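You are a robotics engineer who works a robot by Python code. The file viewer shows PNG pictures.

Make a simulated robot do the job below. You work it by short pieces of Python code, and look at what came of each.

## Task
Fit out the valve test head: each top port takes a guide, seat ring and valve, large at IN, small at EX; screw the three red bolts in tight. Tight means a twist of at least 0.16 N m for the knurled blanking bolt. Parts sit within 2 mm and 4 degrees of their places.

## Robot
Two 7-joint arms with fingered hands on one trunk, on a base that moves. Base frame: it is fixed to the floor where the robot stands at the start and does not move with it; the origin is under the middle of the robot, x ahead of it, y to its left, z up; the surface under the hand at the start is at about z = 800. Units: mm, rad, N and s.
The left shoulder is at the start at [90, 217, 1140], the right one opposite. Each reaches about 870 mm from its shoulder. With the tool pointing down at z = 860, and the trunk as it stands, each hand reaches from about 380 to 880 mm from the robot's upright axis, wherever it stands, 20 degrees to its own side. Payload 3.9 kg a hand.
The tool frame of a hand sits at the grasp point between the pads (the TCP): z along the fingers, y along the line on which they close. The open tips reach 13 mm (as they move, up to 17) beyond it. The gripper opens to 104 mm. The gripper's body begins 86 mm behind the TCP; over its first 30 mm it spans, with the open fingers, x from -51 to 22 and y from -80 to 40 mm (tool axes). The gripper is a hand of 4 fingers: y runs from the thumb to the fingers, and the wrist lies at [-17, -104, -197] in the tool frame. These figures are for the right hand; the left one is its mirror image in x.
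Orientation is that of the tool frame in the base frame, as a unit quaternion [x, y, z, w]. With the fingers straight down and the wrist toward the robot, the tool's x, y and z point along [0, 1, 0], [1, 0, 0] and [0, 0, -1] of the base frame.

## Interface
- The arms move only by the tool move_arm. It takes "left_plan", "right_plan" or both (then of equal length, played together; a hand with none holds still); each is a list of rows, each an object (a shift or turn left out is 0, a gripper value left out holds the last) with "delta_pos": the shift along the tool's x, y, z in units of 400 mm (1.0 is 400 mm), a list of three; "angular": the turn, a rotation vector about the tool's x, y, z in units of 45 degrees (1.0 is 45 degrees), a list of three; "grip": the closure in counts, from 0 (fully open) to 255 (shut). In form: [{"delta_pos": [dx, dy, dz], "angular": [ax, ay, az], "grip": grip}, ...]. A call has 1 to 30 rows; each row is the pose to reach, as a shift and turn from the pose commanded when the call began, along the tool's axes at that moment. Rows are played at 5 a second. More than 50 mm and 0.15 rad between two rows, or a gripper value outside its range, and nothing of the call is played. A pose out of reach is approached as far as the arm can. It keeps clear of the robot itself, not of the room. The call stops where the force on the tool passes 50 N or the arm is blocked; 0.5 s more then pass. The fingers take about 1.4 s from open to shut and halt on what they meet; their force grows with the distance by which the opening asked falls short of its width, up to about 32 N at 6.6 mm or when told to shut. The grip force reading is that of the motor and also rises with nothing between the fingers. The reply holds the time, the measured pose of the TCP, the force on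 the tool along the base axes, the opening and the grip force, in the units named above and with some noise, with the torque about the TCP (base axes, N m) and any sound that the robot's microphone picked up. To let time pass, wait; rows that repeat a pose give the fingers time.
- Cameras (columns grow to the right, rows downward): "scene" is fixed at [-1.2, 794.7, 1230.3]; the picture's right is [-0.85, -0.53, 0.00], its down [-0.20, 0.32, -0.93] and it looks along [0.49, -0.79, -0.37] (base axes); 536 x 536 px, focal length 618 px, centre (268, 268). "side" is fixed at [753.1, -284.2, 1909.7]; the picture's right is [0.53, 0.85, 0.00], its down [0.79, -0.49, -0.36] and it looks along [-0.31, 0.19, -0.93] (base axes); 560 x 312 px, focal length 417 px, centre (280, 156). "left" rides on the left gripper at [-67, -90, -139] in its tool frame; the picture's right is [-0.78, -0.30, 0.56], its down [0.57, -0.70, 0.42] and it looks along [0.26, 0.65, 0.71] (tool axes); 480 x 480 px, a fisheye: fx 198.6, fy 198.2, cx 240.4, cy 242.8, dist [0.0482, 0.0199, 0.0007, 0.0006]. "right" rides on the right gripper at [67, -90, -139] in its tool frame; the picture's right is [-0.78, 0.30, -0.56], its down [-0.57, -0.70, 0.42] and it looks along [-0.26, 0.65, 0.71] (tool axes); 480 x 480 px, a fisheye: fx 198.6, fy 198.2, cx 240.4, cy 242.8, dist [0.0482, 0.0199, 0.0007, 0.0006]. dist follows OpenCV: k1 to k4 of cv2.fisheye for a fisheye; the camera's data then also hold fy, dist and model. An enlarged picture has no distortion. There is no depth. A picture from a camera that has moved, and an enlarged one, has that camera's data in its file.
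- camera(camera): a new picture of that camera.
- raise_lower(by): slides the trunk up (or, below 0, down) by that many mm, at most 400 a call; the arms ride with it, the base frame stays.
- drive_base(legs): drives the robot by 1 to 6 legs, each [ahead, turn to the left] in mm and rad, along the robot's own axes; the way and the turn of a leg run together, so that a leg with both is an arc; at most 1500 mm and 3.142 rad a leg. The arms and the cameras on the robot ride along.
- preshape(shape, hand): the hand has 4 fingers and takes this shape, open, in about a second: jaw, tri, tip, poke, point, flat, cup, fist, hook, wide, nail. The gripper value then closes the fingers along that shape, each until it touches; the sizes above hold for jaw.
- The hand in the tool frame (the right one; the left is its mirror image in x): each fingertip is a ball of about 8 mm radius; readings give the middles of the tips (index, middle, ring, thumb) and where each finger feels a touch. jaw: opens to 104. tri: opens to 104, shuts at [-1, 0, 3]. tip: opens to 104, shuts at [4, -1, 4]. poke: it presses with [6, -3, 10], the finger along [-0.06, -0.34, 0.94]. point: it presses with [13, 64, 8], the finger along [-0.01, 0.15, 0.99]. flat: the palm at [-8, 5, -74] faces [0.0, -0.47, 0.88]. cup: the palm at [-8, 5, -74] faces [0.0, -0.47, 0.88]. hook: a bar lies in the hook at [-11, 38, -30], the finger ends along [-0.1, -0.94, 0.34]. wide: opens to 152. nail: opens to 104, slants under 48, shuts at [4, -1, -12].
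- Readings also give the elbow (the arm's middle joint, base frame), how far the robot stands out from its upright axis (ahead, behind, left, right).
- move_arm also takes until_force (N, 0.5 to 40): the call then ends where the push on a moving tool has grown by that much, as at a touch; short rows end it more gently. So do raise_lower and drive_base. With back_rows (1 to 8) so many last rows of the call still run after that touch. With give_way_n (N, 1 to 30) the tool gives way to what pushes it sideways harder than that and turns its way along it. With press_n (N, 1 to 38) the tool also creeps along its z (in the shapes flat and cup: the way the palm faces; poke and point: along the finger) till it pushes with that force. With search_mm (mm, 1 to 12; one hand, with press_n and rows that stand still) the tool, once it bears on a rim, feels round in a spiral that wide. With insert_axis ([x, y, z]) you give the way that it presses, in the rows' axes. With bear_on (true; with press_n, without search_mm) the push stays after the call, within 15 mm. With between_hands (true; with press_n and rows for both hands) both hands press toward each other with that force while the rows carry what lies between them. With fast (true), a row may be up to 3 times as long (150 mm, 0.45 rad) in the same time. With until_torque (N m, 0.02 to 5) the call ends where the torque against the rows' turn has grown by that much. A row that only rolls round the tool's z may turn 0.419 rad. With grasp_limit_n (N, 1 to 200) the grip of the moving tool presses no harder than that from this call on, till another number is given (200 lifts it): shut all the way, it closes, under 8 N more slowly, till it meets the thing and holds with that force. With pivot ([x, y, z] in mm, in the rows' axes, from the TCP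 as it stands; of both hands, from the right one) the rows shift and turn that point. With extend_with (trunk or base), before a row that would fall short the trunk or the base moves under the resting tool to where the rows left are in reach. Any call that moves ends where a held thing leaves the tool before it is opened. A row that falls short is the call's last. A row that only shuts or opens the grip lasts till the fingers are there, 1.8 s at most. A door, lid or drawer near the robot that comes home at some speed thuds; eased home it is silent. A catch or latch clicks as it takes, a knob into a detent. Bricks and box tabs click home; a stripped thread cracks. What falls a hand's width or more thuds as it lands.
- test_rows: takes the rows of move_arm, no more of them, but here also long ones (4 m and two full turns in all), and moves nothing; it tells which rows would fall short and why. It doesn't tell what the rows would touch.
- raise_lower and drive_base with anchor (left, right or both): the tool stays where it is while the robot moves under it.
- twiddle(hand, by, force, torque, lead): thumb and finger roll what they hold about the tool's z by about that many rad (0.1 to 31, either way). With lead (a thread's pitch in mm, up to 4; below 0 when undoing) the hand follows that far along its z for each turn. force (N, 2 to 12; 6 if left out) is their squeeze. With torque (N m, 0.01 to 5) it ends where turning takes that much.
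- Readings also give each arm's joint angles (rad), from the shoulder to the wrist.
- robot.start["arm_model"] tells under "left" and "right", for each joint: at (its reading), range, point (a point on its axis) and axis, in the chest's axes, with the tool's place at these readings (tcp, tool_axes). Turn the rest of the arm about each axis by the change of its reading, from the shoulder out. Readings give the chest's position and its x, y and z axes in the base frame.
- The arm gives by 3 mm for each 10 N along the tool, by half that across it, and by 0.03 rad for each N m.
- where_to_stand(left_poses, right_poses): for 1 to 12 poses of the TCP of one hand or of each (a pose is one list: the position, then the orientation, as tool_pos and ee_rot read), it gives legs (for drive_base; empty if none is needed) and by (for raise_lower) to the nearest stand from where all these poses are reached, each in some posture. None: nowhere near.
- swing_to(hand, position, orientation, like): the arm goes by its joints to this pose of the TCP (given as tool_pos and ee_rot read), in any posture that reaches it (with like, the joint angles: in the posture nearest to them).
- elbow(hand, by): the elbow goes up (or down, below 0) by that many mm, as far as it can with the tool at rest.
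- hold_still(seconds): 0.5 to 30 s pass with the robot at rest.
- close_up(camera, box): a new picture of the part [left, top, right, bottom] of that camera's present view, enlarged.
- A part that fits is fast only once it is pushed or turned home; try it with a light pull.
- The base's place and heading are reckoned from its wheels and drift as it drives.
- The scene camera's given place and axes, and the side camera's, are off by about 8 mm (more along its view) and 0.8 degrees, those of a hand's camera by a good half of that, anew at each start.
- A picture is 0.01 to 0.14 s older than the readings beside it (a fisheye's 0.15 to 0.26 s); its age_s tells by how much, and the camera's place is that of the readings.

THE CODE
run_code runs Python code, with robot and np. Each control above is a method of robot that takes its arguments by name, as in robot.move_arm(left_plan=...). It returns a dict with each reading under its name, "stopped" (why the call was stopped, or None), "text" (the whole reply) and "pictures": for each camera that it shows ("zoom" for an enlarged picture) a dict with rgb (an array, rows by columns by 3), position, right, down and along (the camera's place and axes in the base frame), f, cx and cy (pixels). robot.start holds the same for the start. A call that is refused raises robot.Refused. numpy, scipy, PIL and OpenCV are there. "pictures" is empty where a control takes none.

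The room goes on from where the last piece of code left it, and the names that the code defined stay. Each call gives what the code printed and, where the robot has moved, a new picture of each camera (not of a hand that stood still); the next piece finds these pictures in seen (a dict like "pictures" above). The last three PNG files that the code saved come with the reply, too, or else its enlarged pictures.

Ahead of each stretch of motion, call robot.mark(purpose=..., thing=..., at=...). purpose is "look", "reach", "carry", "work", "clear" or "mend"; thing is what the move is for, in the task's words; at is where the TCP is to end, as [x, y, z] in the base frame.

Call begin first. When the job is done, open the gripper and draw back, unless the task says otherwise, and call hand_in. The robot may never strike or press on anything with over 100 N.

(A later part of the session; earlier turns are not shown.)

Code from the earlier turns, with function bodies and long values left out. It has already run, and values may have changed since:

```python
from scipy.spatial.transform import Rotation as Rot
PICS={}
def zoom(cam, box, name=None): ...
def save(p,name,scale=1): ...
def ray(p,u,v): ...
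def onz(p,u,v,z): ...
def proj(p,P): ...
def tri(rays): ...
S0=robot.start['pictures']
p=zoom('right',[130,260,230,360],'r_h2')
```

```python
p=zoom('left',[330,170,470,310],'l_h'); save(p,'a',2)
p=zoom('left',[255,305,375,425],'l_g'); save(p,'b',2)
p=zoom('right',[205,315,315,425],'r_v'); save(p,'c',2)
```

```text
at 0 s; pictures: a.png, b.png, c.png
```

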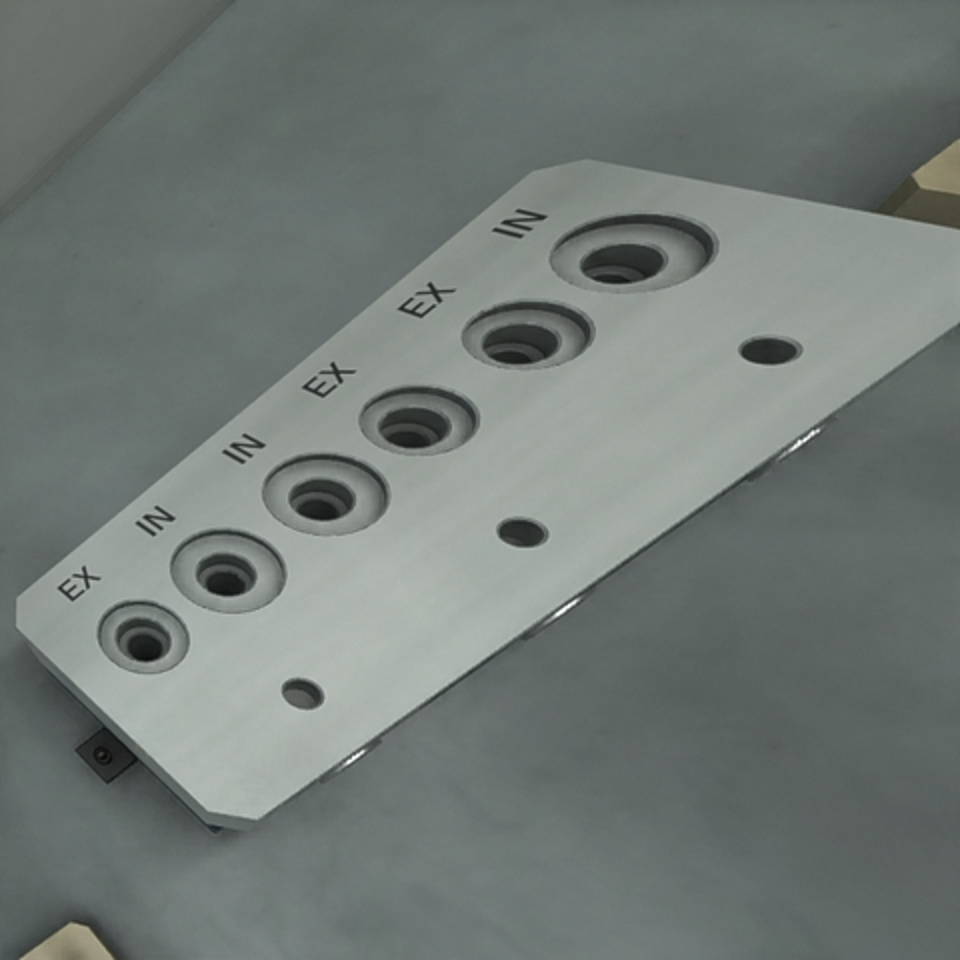

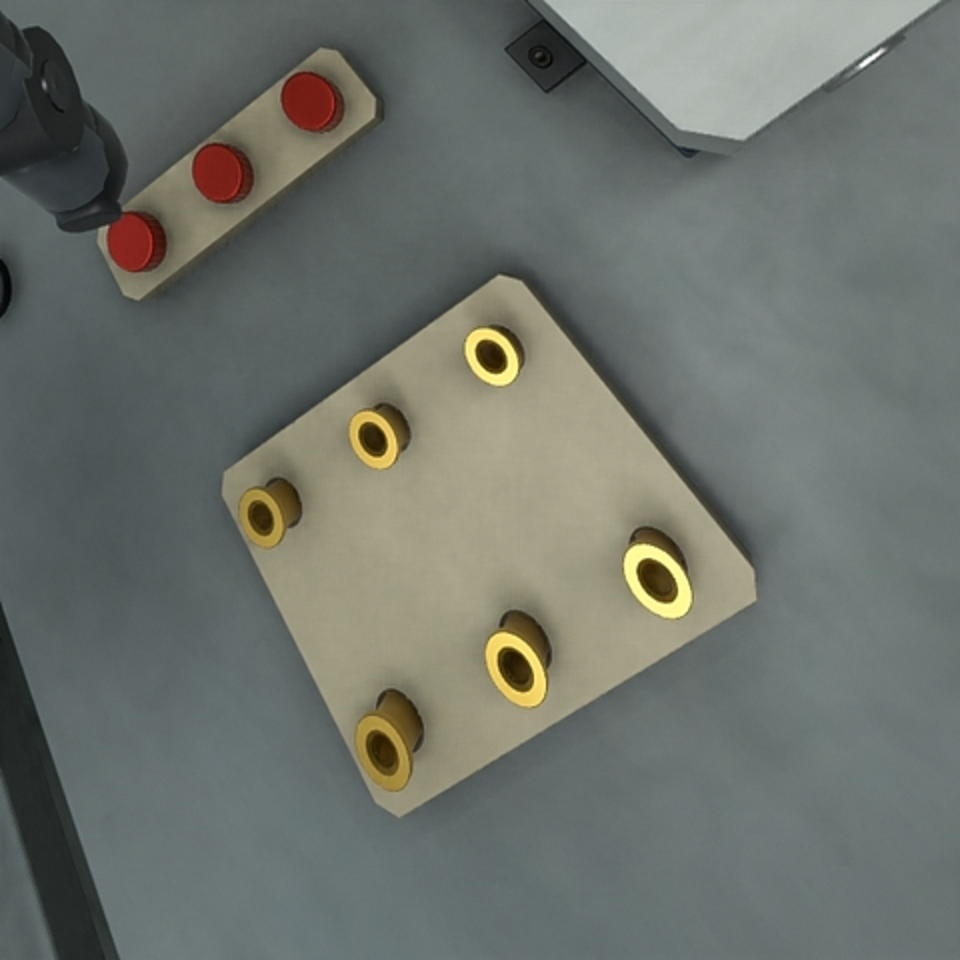

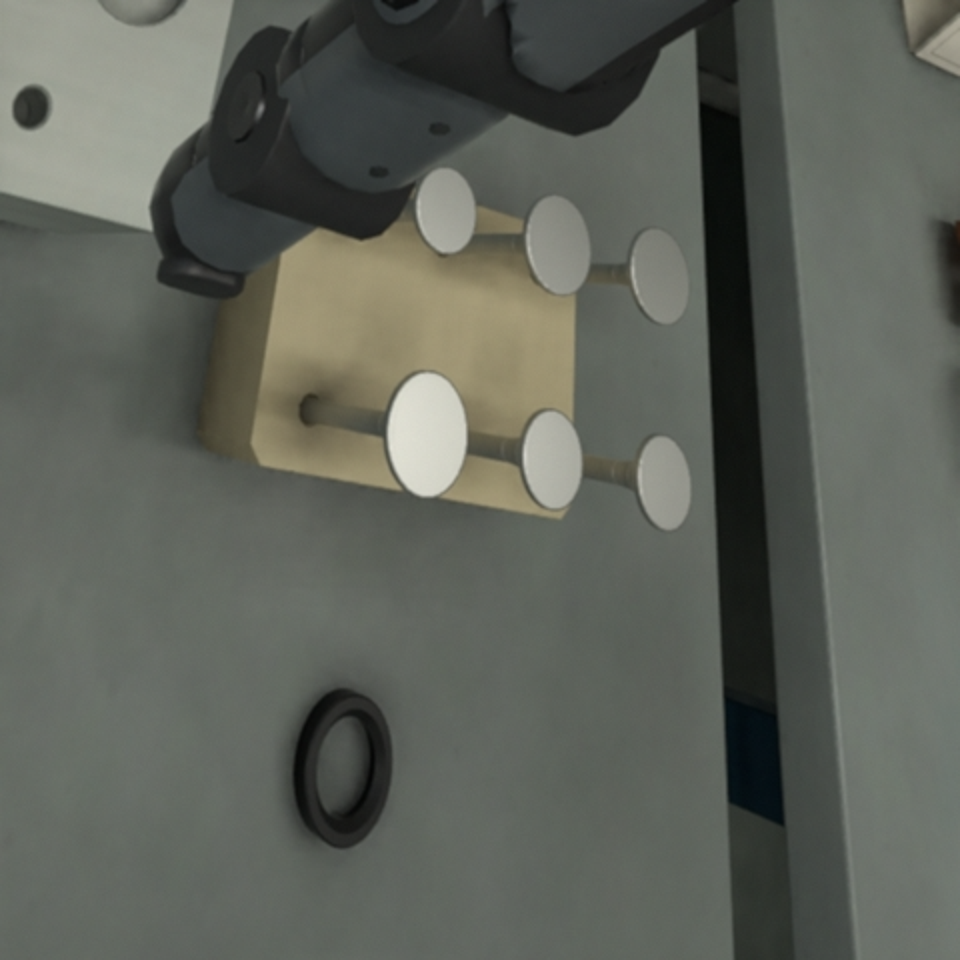

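```python
OBS={
'side_h1':{'P6':(249,553),'P5':(441,391),'P4':(646,216),'P3':(829,62),'H3':(167,267)},
'side_h2':{'P3':(288,541),'P2':(484,375),'P1':(658,227),'H1':(391,115)},
'scene_h':{'P1':(336,478),'P2':(426,408),'P3':(517,338),'P4':(593,279),'P5':(670,219),'P6':(734,171),'H1':(638,474),'H2':(792,335),'H3':(922,218)},
'r_h1':{'P1':(570,379),'P2':(756,447),'H1':(532,589),'H2':(932,708),'B3':(100,205)},
'r_h2':{'P3':(176,172),'P4':(391,249),'P5':(602,327),'P6':(775,391),'H2':(168,454),'H3':(622,588)},
'l_h':{'P1':(143,637),'P2':(228,570),'P3':(326,494),'P4':(419,420),'P5':(528,335),'P6':(634,252),'H1':(302,693),'H2':(522,532),'H3':(771,350)},
'l_g':{'B1':(133,242),'B2':(219,172),'B3':(309,101),'G1':(261,516),'G2':(374,438),'G3':(492,356),'G4':(383,749),'G5':(516,666),'G6':(657,580)},
'side_g':{'B1':(785,332),'B2':(694,409),'B3':(602,488),'G1':(611,150),'G2':(520,224),'G3':(427,301),'G4':(505,52),'G5':(414,125),'G6':(321,199)},
'scene_g':{'G1':(174,507),'G2':(335,317),'G3':(476,150),'G4':(642,606),'G5':(776,402),'G6':(893,225)},
'scene_b':{'B1':(295,595),'B2':(565,355),'B3':(802,144)},
'side_v':{'V1':(716,261),'V2':(569,382),'V3':(418,507),'V4':(592,105),'V5':(447,222),'V6':(297,342)},
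'scene_v':{'V1':(299,264),'V2':(381,195),'V3':(456,127),'V4':(696,301),'V5':(763,230),'V6':(826,158)},
'r_v':{'V1':(445,210),'V2':(557,245),'V3':(659,275),'V4':(426,434),'V5':(551,459),'V6':(664,482)},
}
names=sorted({n for o in OBS.values() for n in o})
R0={}
for n in names:
    rs=[ray(PICS[k],o[n][0]/2-.25,o[n][1]/2-.25) for k,o in OBS.items() if n in o]
    P,e=tri(rs);R0[n]=P;print(n,P,np.array(e))
for uv in [(428,103),(415,183),(391,197),(391,254),(212,164),(132,220)]:
    print(onz(S0['side'],*uv,805))
for uv in [(77,423),(90,321),(129,302),(114,269),(412,270),(440,230)]:
    print(onz(S0['scene'],*uv,805))
```

```text
B1 [471.41 289.85 837.1 ] [4.6  7.44 3.62]
B2 [481.26 230.87 837.66] [5.15 7.93 3.57]
B3 [489.43 173.05 837.99] [3.69 6.37 7.2  3.97]
G1 [357.8  270.99 850.92] [7.15 8.33 2.12]
G2 [367.53 212.03 851.14] [6.87 8.34 2.21]
G3 [377.44 153.15 851.25] [6.62 8.22 2.08]
G4 [288.51 259.32 850.58] [8.03 8.59 1.39]
G5 [298.49 200.24 850.77] [7.78 8.5  1.29]
G6 [308.15 141.58 850.94] [7.49 8.46 1.22]
H1 [437.93 -13.25 920.83] [7.18 3.15 3.59 7.04]
H2 [ 456.15 -116.34  919.31] [3.33 4.23 4.32 5.53]
H3 [ 473.45 -222.01  919.68] [7.32 4.61 3.55 5.9 ]
P1 [488.67  21.09 920.83] [6.72 3.67 3.53 5.83]
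P2 [497.22 -28.55 920.57] [6.85 3.93 3.63 5.71]
P3 [505.54 -84.21 920.22] [5.27 5.52 5.56 2.96 6.95]
P4 [ 515.11 -132.89  919.94] [6.97 4.37 3.59 5.65]
P5 [ 524.4  -187.62  919.74] [6.81 4.69 3.76 5.44]
P6 [ 532.84 -237.55  919.43] [6.83 5.09 3.88 5.05]
V1 [ 508.52 -395.53  920.43] [5.57 7.42 3.27]
V2 [ 518.55 -455.28  919.89] [5.83 7.77 3.39]
V3 [ 528.92 -514.77  920.11] [6.13 7.91 3.42]
V4 [ 438.82 -407.51  920.78] [5.78 7.41 3.28]
V5 [ 449.13 -467.21  920.17] [5.93 7.64 3.22]
V6 [ 459.35 -526.74  920.65] [6.03 7.77 3.33]
[479.73 405.3  805.  ]
[656.45 215.9  805.  ]
[653.47 134.96 805.  ]
[776.11  41.73 805.  ]
[ 310.75 -235.91  805.  ]
[ 338.57 -494.57  805.  ]
[490.09 411.22 805.  ]
[669.59 222.09 805.  ]
[666.89 140.69 805.  ]
[790.33  49.58 805.  ]
[ 323.67 -232.65  805.  ]
[ 350.53 -486.91  805.  ]
at 0 s; pictures: none, as the robot has not moved
```

```python
from scipy.optimize import least_squares
from scipy.ndimage import map_coordinates, gaussian_filter1d
CAMS=['scene','side','left','right']
CORR={c:np.zeros(6) for c in CAMS}   # camera-frame shift (mm), rotvec (rad)
def axes(p): return np.stack([p['right'],p['down'],p['along']],1).astype(float)
def ortho(M):
    U,_,Vt=np.linalg.svd(M); return U@Vt
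def corrected(p,corr=None):
    c=CORR[p['cam']] if corr is None else corr
    A=ortho(axes(p)); q=dict(p)
    q['position']=np.array(p['position'])+A@c[:3]
    B=A@Rot.from_rotvec(c[3:]).as_matrix()
    q['right'],q['down'],q['along']=B[:,0],B[:,1],B[:,2]
    return q
BASE={}
def base(cam):
    p=robot.camera(camera=cam)['pictures'][cam]; p['cam']=cam; BASE[cam]=p; return p
def zoom_at(cam,P,half_mm,name=None,minpx=None):
    b=corrected(BASE[cam]); P=np.array(P,float)
    uv=proj(b,P)[0]; dist=np.linalg.norm(P-b['position'])
    H,W=b['rgb'].shape[:2]
    hp=max(half_mm/dist*b['f'], min(H,W)/12 if minpx is None else minpx)
    hx=hp*W/min(H,W); hy=hp*H/min(H,W)
    u=np.clip(uv[0],hx,W-hx); v=np.clip(uv[1],hy,H-hy)
    return zoom(cam,[round(u-hx),round(v-hy),round(u+hx),round(v+hy)],name)
def samp(p,uv,ch=None):
    im=p['rgb'].astype(float)
    if ch=='rgb': return np.stack([map_coordinates(im[...,i],[uv[:,1]-.5,uv[:,0]-.5],order=1,cval=np.nan) for i in range(3)],1)
    im=im.mean(2)
    return map_coordinates(im,[uv[:,1]-.5,uv[:,0]-.5],order=1,cval=np.nan)
def rectify(p,C,half,res=0.15,corr=True):
    q=corrected(p) if corr else p
    n=int(2*half/res); g=(np.arange(n)+.5)*res-half
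    # picture: up = +x, left = +y
    Y,X=np.meshgrid(-g,-g)
    P=np.stack([C[0]+X.ravel(),C[1]+Y.ravel(),np.full(n*n,C[2])],1)
    return np.nan_to_num(samp(p,proj(q,P),'rgb')).reshape(n,n,3).astype(np.uint8)
for c in CAMS: base(c)
# first rough adjustment with the hand-picked points
def ba_points():
    nm=names
    x0=np.concatenate([np.zeros(24)]+[R0[n] for n in nm])
    def f(x):
        r=[]
        for i,c in enumerate(CAMS):
            s=(8,.014) if i<2 else (4.5,.008)
            r+=list(x[6*i:6*i+3]/s[0]*1.5)+list(x[6*i+3:6*i+6]/s[1]*1.5)
        for k,o in OBS.items():
            p=PICS[k]; i=CAMS.index(p['cam']); q=corrected(p,x[6*i:6*i+6])
            for n,uv in o.items():
                j=nm.index(n); r+=list((proj(q,x[24+3*j:27+3*j])[0]-np.array(uv)/2)/0.8)
        return np.array(r)
    s=least_squares(f,x0,x_scale=np.concatenate([[1,1,1,.001,.001,.001]*4,np.ones(3*len(nm))]))
    for i,c in enumerate(CAMS): CORR[c]=s.x[6*i:6*i+6]; print(c,CORR[c][:3],np.degrees(CORR[c][3:]))
    print('rms',np.sqrt(np.mean(s.fun[24:]**2))*.8)
    return {n:s.x[24+3*j:27+3*j] for j,n in enumerate(nm)}
R1=ba_points()
for n in R1: print(n,R1[n])
for uv,uv2 in zip([(428,103),(415,183),(391,197),(391,254),(212,164),(132,220)],[(77,423),(90,321),(129,302),(114,269),(412,270),(440,230)]):
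    print(tri([ray(corrected(BASE['side']),*uv),ray(corrected(BASE['scene']),*uv2)]))
```

```text
scene [-6.33  5.57  1.4 ] [ 0.1   0.54 -0.17]
side [-1.08 -0.45  0.64] [-0.16  0.45 -0.14]
left [ 1.58 -0.49 -6.04] [-0.55 -0.12  0.03]
right [-1.67 -2.41  2.51] [ 0.09  0.15 -0.11]
rms 0.2458159390362681
B1 [469.8  294.45 833.34]
B2 [479.77 234.86 833.32]
B3 [489.58 175.71 833.48]
G1 [355.4  275.42 847.27]
G2 [365.4  215.88 847.18]
G3 [375.44 156.31 847.23]
G4 [286.04 263.49 847.42]
G5 [296.14 203.79 847.42]
G6 [305.91 144.56 847.61]
H1 [437.96 -12.25 917.42]
H2 [ 455.93 -117.02  917.2 ]
H3 [ 473.51 -221.38  917.57]
P1 [489.06  22.32 917.11]
P2 [497.59 -27.59 917.13]
P3 [506.86 -82.45 917.  ]
P4 [ 515.39 -132.3   917.27]
P5 [ 524.66 -187.08  917.4 ]
P6 [ 532.97 -236.93  917.26]
V1 [ 509.9  -394.17  918.1 ]
V2 [ 519.8  -453.93  917.72]
V3 [ 529.96 -513.45  918.12]
V4 [ 440.19 -406.13  918.2 ]
V5 [ 450.32 -465.87  917.69]
V6 [ 460.33 -525.39  918.38]
(array([485.62, 413.19, 803.12]), [np.float64(0.005885901073554856), np.float64(0.0058859010735170985)])
(array([662.85, 223.55, 802.57]), [np.float64(0.18554963925342216), np.float64(0.18554963925357923)])
(array([659.97, 142.21, 802.62]), [np.float64(0.3382075814041998), np.float64(0.33820758140427304)])
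(array([783.18,  49.18, 801.61]), [np.float64(0.6011328628019281), np.float64(0.6011328628018469)])
(array([ 318.02, -230.16,  804.13]), [np.float64(0.060065688555978915), np.float64(0.06006568855603035)])
(array([ 344.93, -488.59,  803.29]), [np.float64(0.7894678422494273), np.float64(0.7894678422494372)])
at 0 s; pictures: none, as the robot has not moved
```

```python
R1.update({'R1':np.array([485.6,413.2,806]),'R2':np.array([662.9,223.5,806]),'R3':np.array([660,142.2,806]),'R4':np.array([783.2,49.2,806]),'R5':np.array([318,-230.2,806]),'R6':np.array([345,-488.6,806])})
def grid(ims,cols):
    h=max(i.shape[0] for i in ims); w=max(i.shape[1] for i in ims)
    rows=(len(ims)+cols-1)//cols; G=np.zeros((rows*h,cols*w,3),np.uint8)
    for k,i in enumerate(ims): G[(k//cols)*h:(k//cols)*h+i.shape[0],(k%cols)*w:(k%cols)*w+i.shape[1]]=i
    return G
def ticks(im,half,res,step=5):
    im=im.copy(); n=im.shape[0]
    for t in np.arange(-(half//step)*step,half+.1,step):
        k=int(round((t+half)/res))
        if 0<=k<n:
            im[n//2-3:n//2+3,k]=(255,0,0); im[k,n//2-3:n//2+3]=(255,0,0)
    return im
ims=[]
for n in ['P3','P4','H1']:
    for c in ['side','left','right','scene']:
        p=zoom_at(c,R1[n],25)
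        ims.append(ticks(rectify(p,R1[n],24,.16),24,.16))
save(grid(ims,4),'a')
ims=[]
for n in ['R1','R2','R3','R4','R5','R6']:
    for c in ['side','scene']:
        p=zoom_at(c,R1[n],25)
        ims.append(ticks((255*(rectify(p,R1[n],24,.16)/255)**.6).astype(np.uint8),24,.16))
save(grid(ims,4),'b')
p=zoom_at('scene',R1['R1'],25); save((255*(p['rgb']/255)**.6),'c',1.5)
```

```text
at 0 s; pictures: a.png, b.png, c.png
```

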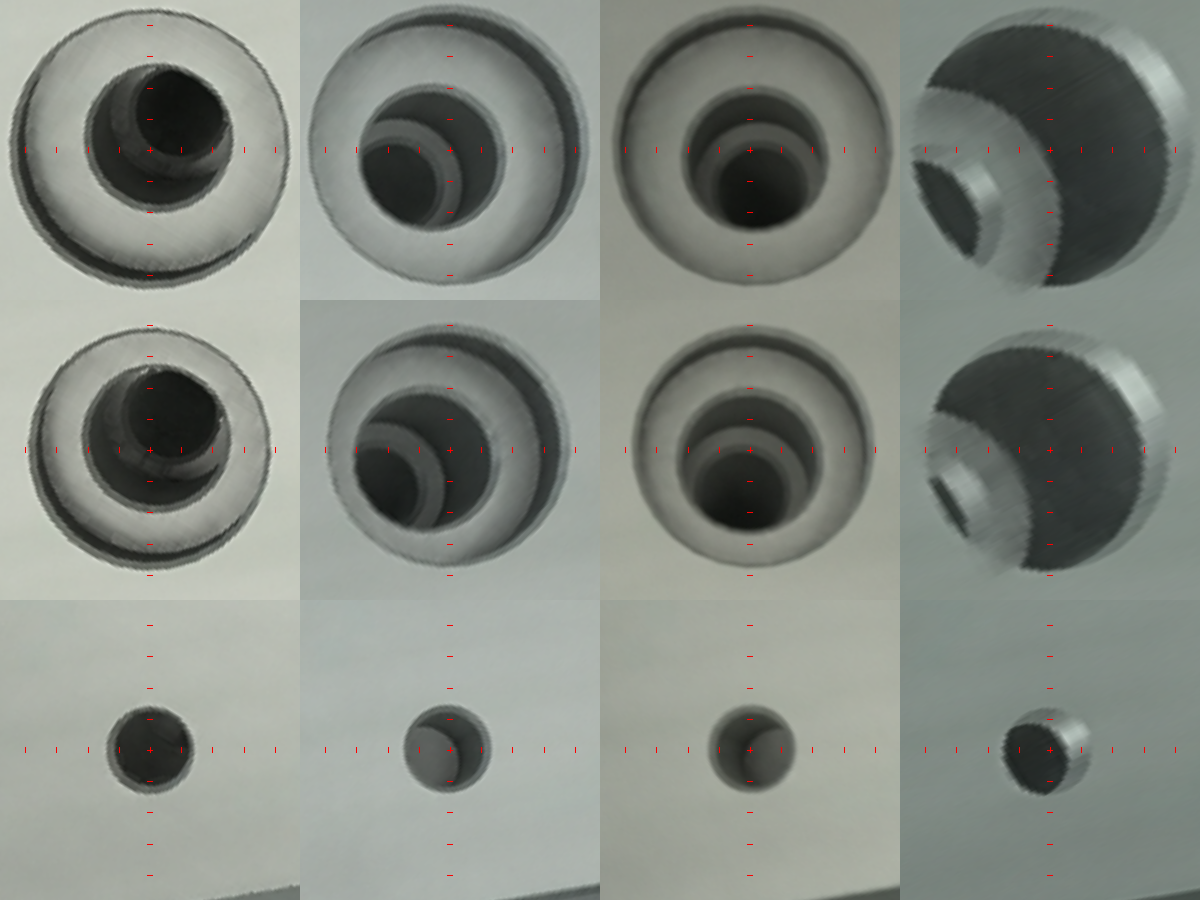

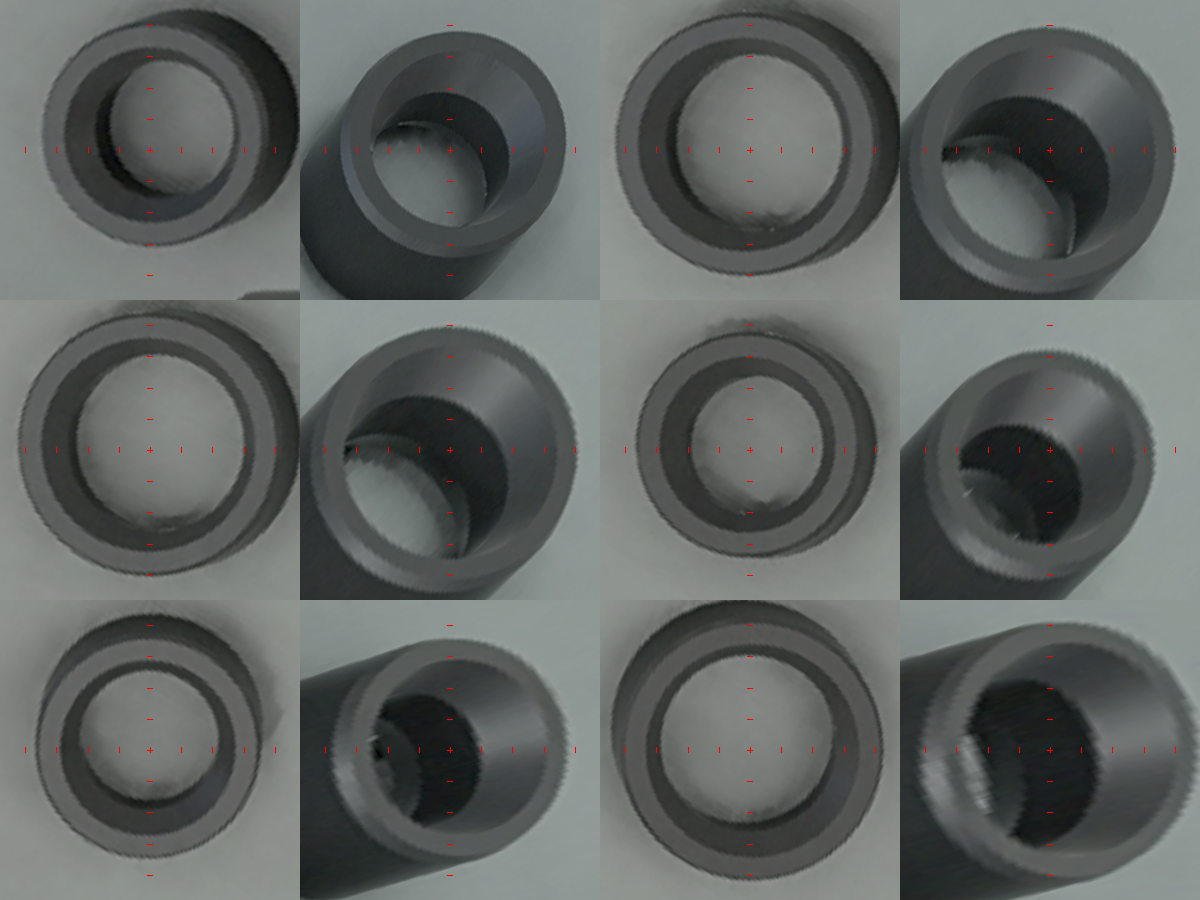

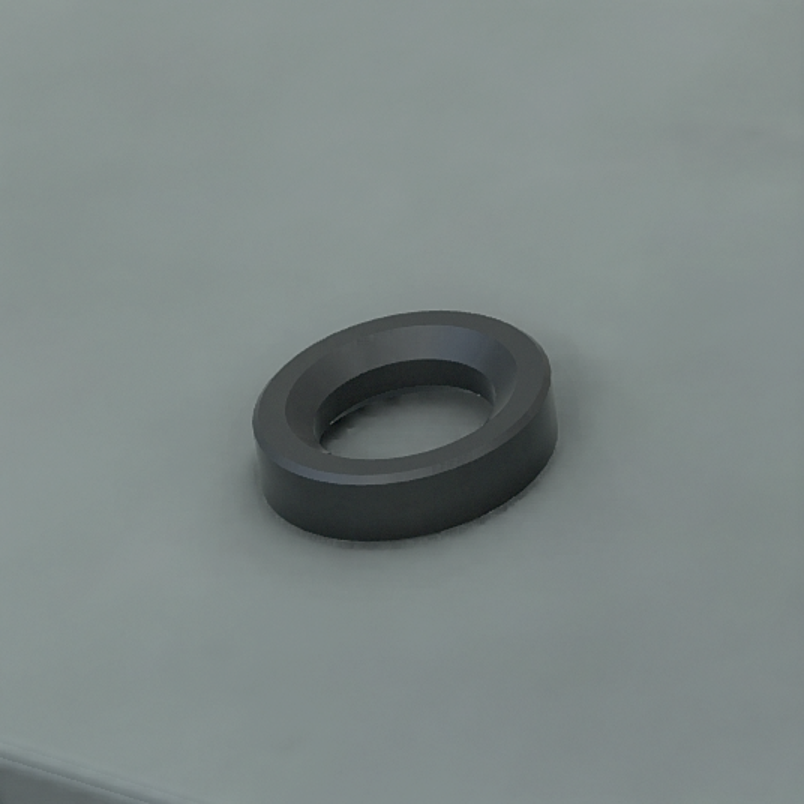

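```python
AM=robot.start['arm_model']
def fk(hand,q,chest=np.array([0,0,1123.1])):
    m=AM[hand]; Rr=np.eye(3); t=np.zeros(3); pts=[]
    for i in range(7):
        a=np.array(m['axis'][i]); a=a/np.linalg.norm(a); c=np.array(m['point'][i])
        pts.append(Rr@c+t+chest)
        Ri=Rot.from_rotvec(a*(q[i]-m['at'][i])).as_matrix()
        t=Rr@(c-Ri@c)+t; Rr=Rr@Ri
    return Rr@np.array(m['tcp'])+t+chest, Rr@ortho(np.array(m['tool_axes']).T), np.array(pts)
RD=np.array([[0,1,0],[1,0,0],[0,0,-1.]])
def Ryaw(deg): return Rot.from_euler('z',deg,degrees=True).as_matrix()@RD
def ik(hand,P,Rt,q0,chest=np.array([0,0,1123.1])):
    lo,hi=np.array(AM[hand]['range']).T
    def f(q):
        p,Rq,_=fk(hand,q,chest)
        return np.concatenate([p-P,300*Rot.from_matrix(Rq@Rt.T).as_rotvec(),0.5*(q-q0)])
    s=least_squares(f,np.clip(q0,lo+.02,hi-.02),bounds=(lo+.01,hi-.01))
    return s.x,np.linalg.norm(s.fun[:6]),np.min(np.minimum(s.x-lo,hi-s.x))
ST=dict(robot.start)
def pose(hand,st=None):
    st=ST if st is None else st
    return np.array(st[hand+'_tool_pos'],float),Rot.from_quat(st[hand+'_ee_rot']).as_matrix()
def row(P0,R0_,P,Rt,grip=None):
    d={'delta_pos':[float(v) for v in R0_.T@(np.array(P)-P0)/400],'angular':[float(v) for v in Rot.from_matrix(R0_.T@Rt).as_rotvec()/(np.pi/4)]}
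    if grip is not None: d['grip']=int(round(grip))
    return d
P0,Q0=pose('left')
for n,z in [('G6',845),('G4',845),('G3',845),('R4',808),('P6',930),('P1',930)]:
    for yaw in [0,-20,-40,-60]:
        P=np.array([R1[n][0],R1[n][1],z])
        q,e,m=ik('left',P,Ryaw(yaw),np.array(ST['left_joint angles']))
        r=robot.test_rows(left_plan=[row(P0,Q0,P+[0,0,100],Ryaw(yaw)),row(P0,Q0,P,Ryaw(yaw))])
        print(n,yaw,q,round(e,1),round(m,2),fk('left',q)[2][3],'|',r['text'][:300])
```

```text
ort by 67.0 mm and 0.07 rad; the last pose is in reach with the trunk moved by 100.0 mm; with extend_with the robot looks for a place from which the rows are in reach)
left fingertips at the last pose, as now b
G6 -40 [-0.3   1.4  -0.03  2.5  -1.97  0.87 -2.99] 19.3 0.01 [  54.    508.6  1071.95] | left hand would fall short: row 1, 2 (row 1: joint 1, 4 at its end (1 is at the shoulder); short by 31.0 mm and 0.07 rad; the last pose is in reach with the trunk moved by 50.0 mm; with extend_with the robot looks for a place from which the rows are in reach)
left fingertips at the last pose, as now
G6 -60 [ 2.08  1.68 -2.56  2.5  -1.9   0.31 -2.99] 15.3 0.01 [ 162.6   478.16 1247.96] | left hand would fall short: row 1, 2 (row 1: joint 7 at its end (1 is at the shoulder); short by 70.0 mm and 0.262 rad; another posture of the arm reaches the last pose; with extend_with the robot looks for a place from which the rows are in reach)
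left fingertips at the last pose, as now bent (base
G4 0 [ 0.02  2.4  -0.48  2.5  -2.04  0.3  -1.88] 61.9 0.01 [  93.55  428.01 1328.02] | left hand would fall short: row 1, 2 (row 1: joint 4 at its end (1 is at the shoulder); short by 101.0 mm and 0.0 rad; the last pose is in reach with the trunk moved by 100.0 mm; with extend_with the robot looks for a place from which the rows are in reach)
left fingertips at the last pose, as now b
G4 -20 [-0.12  2.56 -0.7   2.5  -1.49 -0.27 -2.89] 26.6 0.01 [ 110.48  400.19 1349.7 ] | left hand would fall short: row 1, 2 (row 1: joint 1, 4 at its end (1 is at the shoulder); short by 71.0 mm and 0.07 rad; the last pose is in reach with the trunk moved by 50.0 mm; with extend_with the robot looks for a place from which the rows are in reach)
left fingertips at the last pose, as now
G4 -40 [-0.08  2.56 -0.57  2.5  -2.12 -0.25 -2.43] 9.5 0.01 [ 107.15  397.2  1352.7 ] | left hand would fall short: row 1, 2 (row 1: joint 7 at its end (1 is at the shoulder); short by 92.0 mm and 0.209 rad; another posture of the arm reaches the last pose; with extend_with the robot looks for a place from which the rows are in reach)
left fingertips at the last pose, as now bent (base
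G4 -60 [-0.07  2.56 -0.45  2.5  -2.68 -0.36 -2.05] 0.0 0.01 [ 106.93  394.5  1354.8 ] | left hand would fall short: row 1, 2 (row 1: joint 7 at its end (1 is at the shoulder); short by 140.0 mm and 0.454 rad; another posture of the arm reaches the last pose; with extend_with the robot looks for a place from which the rows are in reach)
left fingertips at the last pose, as now bent (bas
G3 0 [ 0.28  1.26 -0.44  2.5  -2.43  1.41 -2.04] 10.9 0.01 [ 149.35  489.98 1036.46] | left hand would fall short: row 1, 2 (row 1: joint 4 at its end (1 is at the shoulder); short by 20.0 mm and 0.0 rad; another posture of the arm reaches the last pose; with extend_with the robot looks for a place from which the rows are in reach)
left fingertips at the last pose, as now bent (base f
G3 -20 [ 0.49  1.61 -0.69  2.5  -2.22  0.93 -2.22] 0.0 0.01 [ 143.19  505.6  1139.78] | every row is in reach
left fingertips at the last pose, as now bent (base frame): [[427.0, 124.0, 842.0], [436.0, 145.0, 841.0], [444.0, 168.0, 845.0], [319.0, 176.0, 844.0]]
G3 -40 [ 0.8   1.74 -1.09  2.41 -1.9   0.58 -2.77] 0.0 0.11 [ 139.83  502.13 1179.38] | every row is in reach
left fingertips at the last pose, as now bent (base frame): [[413.0, 108.0, 842.0], [429.0, 125.0, 841.0], [444.0, 144.0, 845.0], [330.0, 194.0, 844.0]]
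G3 -60 [ 2.11  1.47 -2.56  2.32 -1.77  0.19 -2.99] 30.0 0.01 [ 209.73  448.97 1272.37] | left hand would fall short: row 1, 2 (row 1: joint 7 at its end (1 is at the shoulder); short by 73.0 mm and 0.314 rad; another posture of the arm reaches the last pose; with extend_with the robot looks for a place from which the rows are in reach)
left fingertips at the last pose, as now bent (base
R4 0 [ 1.31  0.28 -0.96  0.41 -2.22  0.85 -2.69] 0.0 0.31 [ 372.58  205.88 1072.29] | every row is in reach
left fingertips at the last pose, as now bent (base frame): [[843.0, 37.0, 805.0], [844.0, 60.0, 804.0], [844.0, 84.0, 808.0], [724.0, 49.0, 807.0]]
R4 -20 [ 1.37  0.46 -1.48  0.6  -1.57  0.65 -2.99] 22.6 0.01 [ 375.15  249.11 1092.03] | left hand would fall short: row 1, 2 (row 1: joint 7 at its end (1 is at the shoulder); short by 23.0 mm and 0.017 rad; another posture of the arm reaches the last pose; with extend_with the robot looks for a place from which the rows are in reach)
left fingertips at the last pose, as now bent (base
R4 -40 [ 1.44  0.61 -1.66  0.92 -1.57  0.5  -2.99] 84.8 0.01 [ 372.01  285.92 1119.63] | left hand would fall short: row 1, 2 (row 1: joint 7 at its end (1 is at the shoulder); short by 128.0 mm and 0.227 rad; another posture of the arm reaches the last pose; with extend_with the robot looks for a place from which the rows are in reach)
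left fingertips at the last pose, as now bent (bas
R4 -60 [ 1.59  0.65 -1.95  1.12 -1.57  0.26 -2.99] 147.9 0.01 [ 371.56  288.7  1159.46] | left hand would fall short: row 1, 2 (row 1: joint 7 at its end (1 is at the shoulder); short by 198.0 mm and 0.506 rad; no clear posture reaches the last pose from here; it does with the base 100.0 mm ahead and 0.0 to the left; with extend_with the robot looks for a place from which the rows are in
P6 0 [ 1.59  0.05 -1.13  1.08 -2.31  1.5  -1.83] 0.0 0.45 [ 363.17  117.2  1131.62] | left hand would fall short: row 1, 2 (row 1: the arm would meet the other arm; short by 120.0 mm and 0.0 rad; another posture of the arm reaches the last pose; with extend_with the robot looks for a place from which the rows are in reach)
left fingertips at the last pose, as now bent (base frame): [
P6 -20 [ 1.52  0.15 -1.11  1.19 -2.25  1.32 -2.15] 0.0 0.55 [ 372.61  151.17 1120.83] | left hand would fall short: row 1, 2 (row 1: the arm would meet the other arm; short by 97.0 mm and 0.07 rad; the last pose is in reach with the trunk moved by 50.0 mm; with extend_with the robot looks for a place from which the rows are in reach)
left fingertips at the last pose, as now bent (base 
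P6 -40 [ 1.45  0.21 -1.08  1.2  -2.11  1.15 -2.56] 0.0 0.44 [ 375.64  174.01 1107.03] | left hand would fall short: row 1, 2 (row 1: the arm would meet the other arm; short by 70.0 mm and 0.122 rad; another posture of the arm reaches the last pose; with extend_with the robot looks for a place from which the rows are in reach)
left fingertips at the last pose, as now bent (base frame): 
P6 -60 [ 1.63  0.31 -1.38  1.14 -1.57  0.85 -2.99] 5.1 0.01 [ 378.94  184.38 1156.36] | left hand would fall short: row 1, 2 (row 1: the arm would meet the other arm; short by 45.0 mm and 0.105 rad; another posture of the arm reaches the last pose; with extend_with the robot looks for a place from which the rows are in reach)
left fingertips at the last pose, as now bent (base frame): 
P1 0 [ 1.22  0.9  -1.    2.05 -2.24  1.57 -1.84] 0.0 0.44 [ 331.11  377.87 1109.43] | every row is in reach
left fingertips at the last pose, as now bent (base frame): [[549.0, 10.0, 927.0], [550.0, 33.0, 926.0], [550.0, 57.0, 930.0], [430.0, 22.0, 929.0]]
P1 -20 [ 1.14  1.   -0.95  2.06 -2.12  1.32 -2.22] 0.0 0.46 [ 310.26  405.15 1105.48] | every row is in reach
left fingertips at the last pose, as now bent (base frame): [[541.0, -10.0, 927.0], [550.0, 11.0, 926.0], [558.0, 34.0, 930.0], [433.0, 42.0, 929.0]]
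P1 -40 [ 1.06  1.05 -0.9   1.99 -1.93  1.13 -2.69] 0.0 0.31 [ 295.27  419.99 1095.74] | every row is in reach
left fingertips at the last pose, as now bent (base frame): [[527.0, -25.0, 927.0], [543.0, -8.0, 926.0], [558.0, 10.0, 930.0], [444.0, 60.0, 929.0]]
P1 -60 [ 1.52  1.18 -1.47  1.97 -1.57  0.74 -2.99] 26.7 0.01 [ 297.86  414.05 1193.9 ] | left hand would fall short: row 1, 2 (row 1: joint 7 at its end (1 is at the shoulder); short by 30.0 mm and 0.157 rad; another posture of the arm reaches the last pose; with extend_with the robot looks for a place from which the rows are in reach)
left fingertips at the last pose, as now bent (base
at 0 s; pictures: scene, side
```

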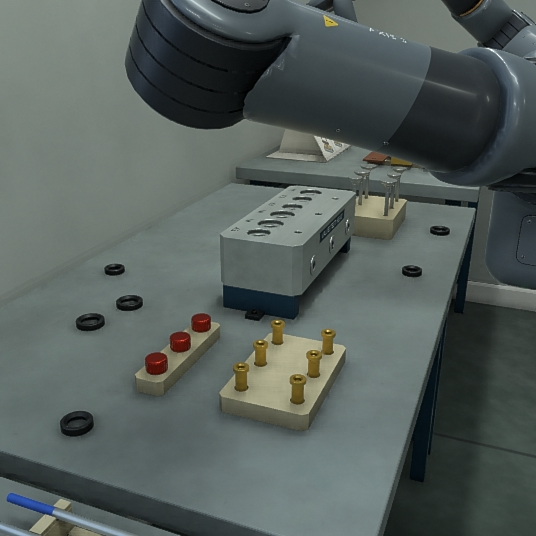

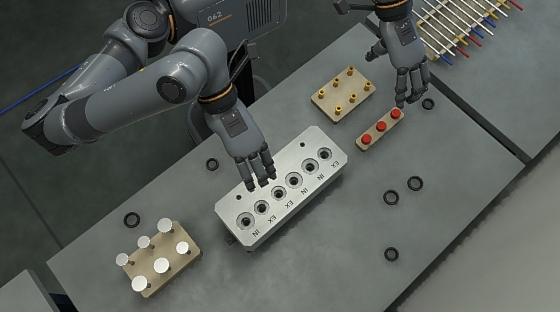

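```python
def best_ik(hand,P,Rt,dz,seeds=None):
    ch=np.array([0,0,1123.1+dz]); lo,hi=np.array(AM[hand]['range']).T
    best=None
    for q0 in ([0.3,1.0,-0.5,2.2,-2.2,1.2,-2.0],[1.2,0.9,-1,2,-2.2,1.5,-1.8],[1.3,.3,-1,1,-2.2,1.2,-2.]):
        def f(q):
            p,Rq,_=fk(hand,q,ch); mg=np.minimum(q-lo,hi-q)
            return np.concatenate([p-P,300*Rot.from_matrix(Rq@Rt.T).as_rotvec(),3*np.maximum(0,.6-mg)**2])
        s=least_squares(f,q0,bounds=(lo+.01,hi-.01))
        if best is None or s.cost<best.cost: best=s
    q=best.x
    return q,np.linalg.norm(best.fun[:6]),np.min(np.minimum(q-lo,hi-q))
for dz in [100,150,200,250]:
    for yaw in [10,0,-15]:
        out=[]
        for n,z in [('G6',845),('G6',985),('G5',845),('G4',845),('G4',985),('G3',985),('P6',925),('P1',985),('R2',805),('R4',805)]:
            q,e,m=best_ik('left',np.array([R1[n][0],R1[n][1],z]),Ryaw(yaw),dz)
            out.append(f"{n}@{z}:{e:.0f}/{m:.2f}")
        print(dz,yaw,' '.join(out))
```

```text
100 10 G6@845:0/0.09 G6@985:42/0.01 G5@845:0/0.01 G4@845:13/0.01 G4@985:59/0.01 G3@985:17/0.01 P6@925:0/0.31 P1@985:0/0.55 R2@805:0/0.60 R4@805:19/0.01
100 0 G6@845:0/0.04 G6@985:70/0.01 G5@845:17/0.01 G4@845:1/0.01 G4@985:50/0.01 G3@985:16/0.01 P6@925:0/0.39 P1@985:0/0.52 R2@805:0/0.60 R4@805:17/0.01
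100 -15 G6@845:7/0.01 G6@985:62/0.01 G5@845:0/0.01 G4@845:0/0.08 G4@985:32/0.01 G3@985:6/0.01 P6@925:0/0.48 P1@985:0/0.49 R2@805:0/0.12 R4@805:30/0.01
150 10 G6@845:0/0.18 G6@985:29/0.01 G5@845:0/0.01 G4@845:0/0.01 G4@985:50/0.01 G3@985:0/0.01 P6@925:0/0.24 P1@985:0/0.57 R2@805:0/0.60 R4@805:38/0.01
150 0 G6@845:0/0.07 G6@985:43/0.01 G5@845:7/0.01 G4@845:0/0.12 G4@985:39/0.01 G3@985:9/0.01 P6@925:0/0.32 P1@985:0/0.55 R2@805:0/0.60 R4@805:35/0.01
150 -15 G6@845:3/0.01 G6@985:52/0.01 G5@845:0/0.13 G4@845:0/0.19 G4@985:17/0.01 G3@985:0/0.02 P6@925:0/0.42 P1@985:0/0.52 R2@805:0/0.01 R4@805:45/0.01
200 10 G6@845:0/0.15 G6@985:3/0.01 G5@845:3/0.01 G4@845:4/0.01 G4@985:36/0.01 G3@985:0/0.08 P6@925:0/0.15 P1@985:0/0.60 R2@805:0/0.60 R4@805:59/0.01
200 0 G6@845:0/0.05 G6@985:15/0.01 G5@845:13/0.01 G4@845:0/0.06 G4@985:23/0.01 G3@985:0/0.05 P6@925:0/0.24 P1@985:0/0.60 R2@805:0/0.60 R4@805:57/0.01
200 -15 G6@845:9/0.01 G6@985:31/0.01 G5@845:0/0.07 G4@845:0/0.21 G4@985:0/0.01 G3@985:0/0.08 P6@925:0/0.35 P1@985:0/0.57 R2@805:9/0.01 R4@805:65/0.01
250 10 G6@845:0/0.11 G6@985:0/0.08 G5@845:9/0.01 G4@845:9/0.01 G4@985:6/0.01 G3@985:0/0.18 P6@925:0/0.01 P1@985:0/0.60 R2@805:0/0.60 R4@805:84/0.01
250 0 G6@845:0/0.02 G6@985:0/0.07 G5@845:17/0.01 G4@845:0/0.02 G4@985:0/0.02 G3@985:0/0.12 P6@925:0/0.13 P1@985:0/0.54 R2@805:0/0.52 R4@805:81/0.01
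250 -15 G6@845:13/0.01 G6@985:0/0.01 G5@845:0/0.02 G4@845:0/0.15 G4@985:0/0.10 G3@985:0/0.17 P6@925:0/0.25 P1@985:0/0.45 R2@805:22/0.01 R4@805:88/0.01
at 0 s; pictures: none, as the robot has not moved
```

```python
for dx,dz in [(80,100),(100,50),(100,100),(130,0),(130,60),(160,0),(160,60)]:
    for yaw in [10,-10]:
        out=[]
        for n,z in [('G6',845),('G6',930),('G4',845),('G4',930),('G3',985),('P6',925),('P6',985),('R2',805),('R4',805)]:
            q,e,m=best_ik('left',np.array([R1[n][0]+dx,R1[n][1],z]),Ryaw(yaw),dz)
            out.append(f"{n}@{z}:{e:.0f}/{m:.2f}")
        print(dx,dz,yaw,' '.join(out))
def P7(n,z,yaw): return [float(R1[n][0]),float(R1[n][1]),z]+[float(v) for v in Rot.from_matrix(Ryaw(yaw)).as_quat()]
print(robot.where_to_stand(left_poses=[P7('G6',845,0),P7('G6',950,0),P7('G4',845,0),P7('G4',950,0),P7('P6',925,0),P7('P6',985,0)])['text'])
print(robot.where_to_stand(left_poses=[P7('G6',845,0),P7('G6',950,0),P7('G4',845,0),P7('G4',950,0),P7('P6',925,0),P7('P6',985,0),P7('R4',805,0)])['text'])
```

```text
80 100 10 G6@845:0/0.20 G6@930:0/0.06 G4@845:0/0.12 G4@930:0/0.04 G3@985:0/0.20 P6@925:0/0.09 P6@985:0/0.21 R2@805:0/0.60 R4@805:85/0.01
80 100 -10 G6@845:0/0.15 G6@930:0/0.04 G4@845:0/0.22 G4@930:0/0.11 G3@985:0/0.23 P6@925:0/0.32 P6@985:0/0.39 R2@805:14/0.01 R4@805:87/0.01
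100 50 10 G6@845:0/0.17 G6@930:0/0.05 G4@845:0/0.10 G4@930:0/0.07 G3@985:0/0.27 P6@925:1/0.04 P6@985:0/0.14 R2@805:0/0.52 R4@805:87/0.01
100 50 -10 G6@845:0/0.14 G6@930:0/0.07 G4@845:0/0.19 G4@930:0/0.14 G3@985:0/0.29 P6@925:0/0.32 P6@985:0/0.38 R2@805:18/0.01 R4@805:90/0.01
100 100 10 G6@845:0/0.25 G6@930:0/0.12 G4@845:0/0.17 G4@930:0/0.06 G3@985:0/0.27 P6@925:7/0.01 P6@985:0/0.06 R2@805:0/0.41 R4@805:102/0.01
100 100 -10 G6@845:0/0.21 G6@930:0/0.10 G4@845:0/0.27 G4@930:0/0.17 G3@985:0/0.30 P6@925:0/0.23 P6@985:0/0.33 R2@805:25/0.01 R4@805:104/0.01
130 0 10 G6@845:0/0.20 G6@930:0/0.14 G4@845:0/0.14 G4@930:0/0.17 G3@985:0/0.39 P6@925:15/0.01 P6@985:15/0.01 R2@805:0/0.33 R4@805:102/0.01
130 0 -10 G6@845:0/0.18 G6@930:0/0.16 G4@845:0/0.23 G4@930:0/0.23 G3@985:0/0.42 P6@925:0/0.18 P6@985:0/0.18 R2@805:29/0.01 R4@805:105/0.01
130 60 10 G6@845:0/0.27 G6@930:0/0.18 G4@845:0/0.19 G4@930:0/0.13 G3@985:0/0.37 P6@925:19/0.01 P6@985:15/0.01 R2@805:0/0.14 R4@805:115/0.01
130 60 -10 G6@845:0/0.24 G6@930:0/0.17 G4@845:0/0.28 G4@930:0/0.24 G3@985:0/0.40 P6@925:2/0.01 P6@985:0/0.18 R2@805:36/0.01 R4@805:118/0.01
160 0 10 G6@845:0/0.30 G6@930:0/0.24 G4@845:0/0.23 G4@930:0/0.22 G3@985:0/0.50 P6@925:33/0.01 P6@985:33/0.01 R2@805:7/0.01 R4@805:127/0.01
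160 0 -10 G6@845:0/0.29 G6@930:0/0.26 G4@845:0/0.31 G4@930:0/0.33 G3@985:0/0.52 P6@925:17/0.01 P6@985:17/0.01 R2@805:47/0.01 R4@805:131/0.01
160 60 10 G6@845:0/0.37 G6@930:0/0.28 G4@845:0/0.28 G4@930:0/0.22 G3@985:0/0.49 P6@925:37/0.01 P6@985:33/0.01 R2@805:21/0.01 R4@805:141/0.01
160 60 -10 G6@845:0/0.34 G6@930:0/0.27 G4@845:0/0.37 G4@930:0/0.30 G3@985:0/0.51 P6@925:21/0.01 P6@985:17/0.01 R2@805:55/0.01 R4@805:143/0.01
legs: [[0.0, 1.107], [-167.7, 0.0], [0.0, -1.107]]
by: 0.0
legs: [[0.0, -0.983], [270.4, 0.0], [0.0, 0.983]]
by: 100.0
at 0 s; pictures: scene, side
```

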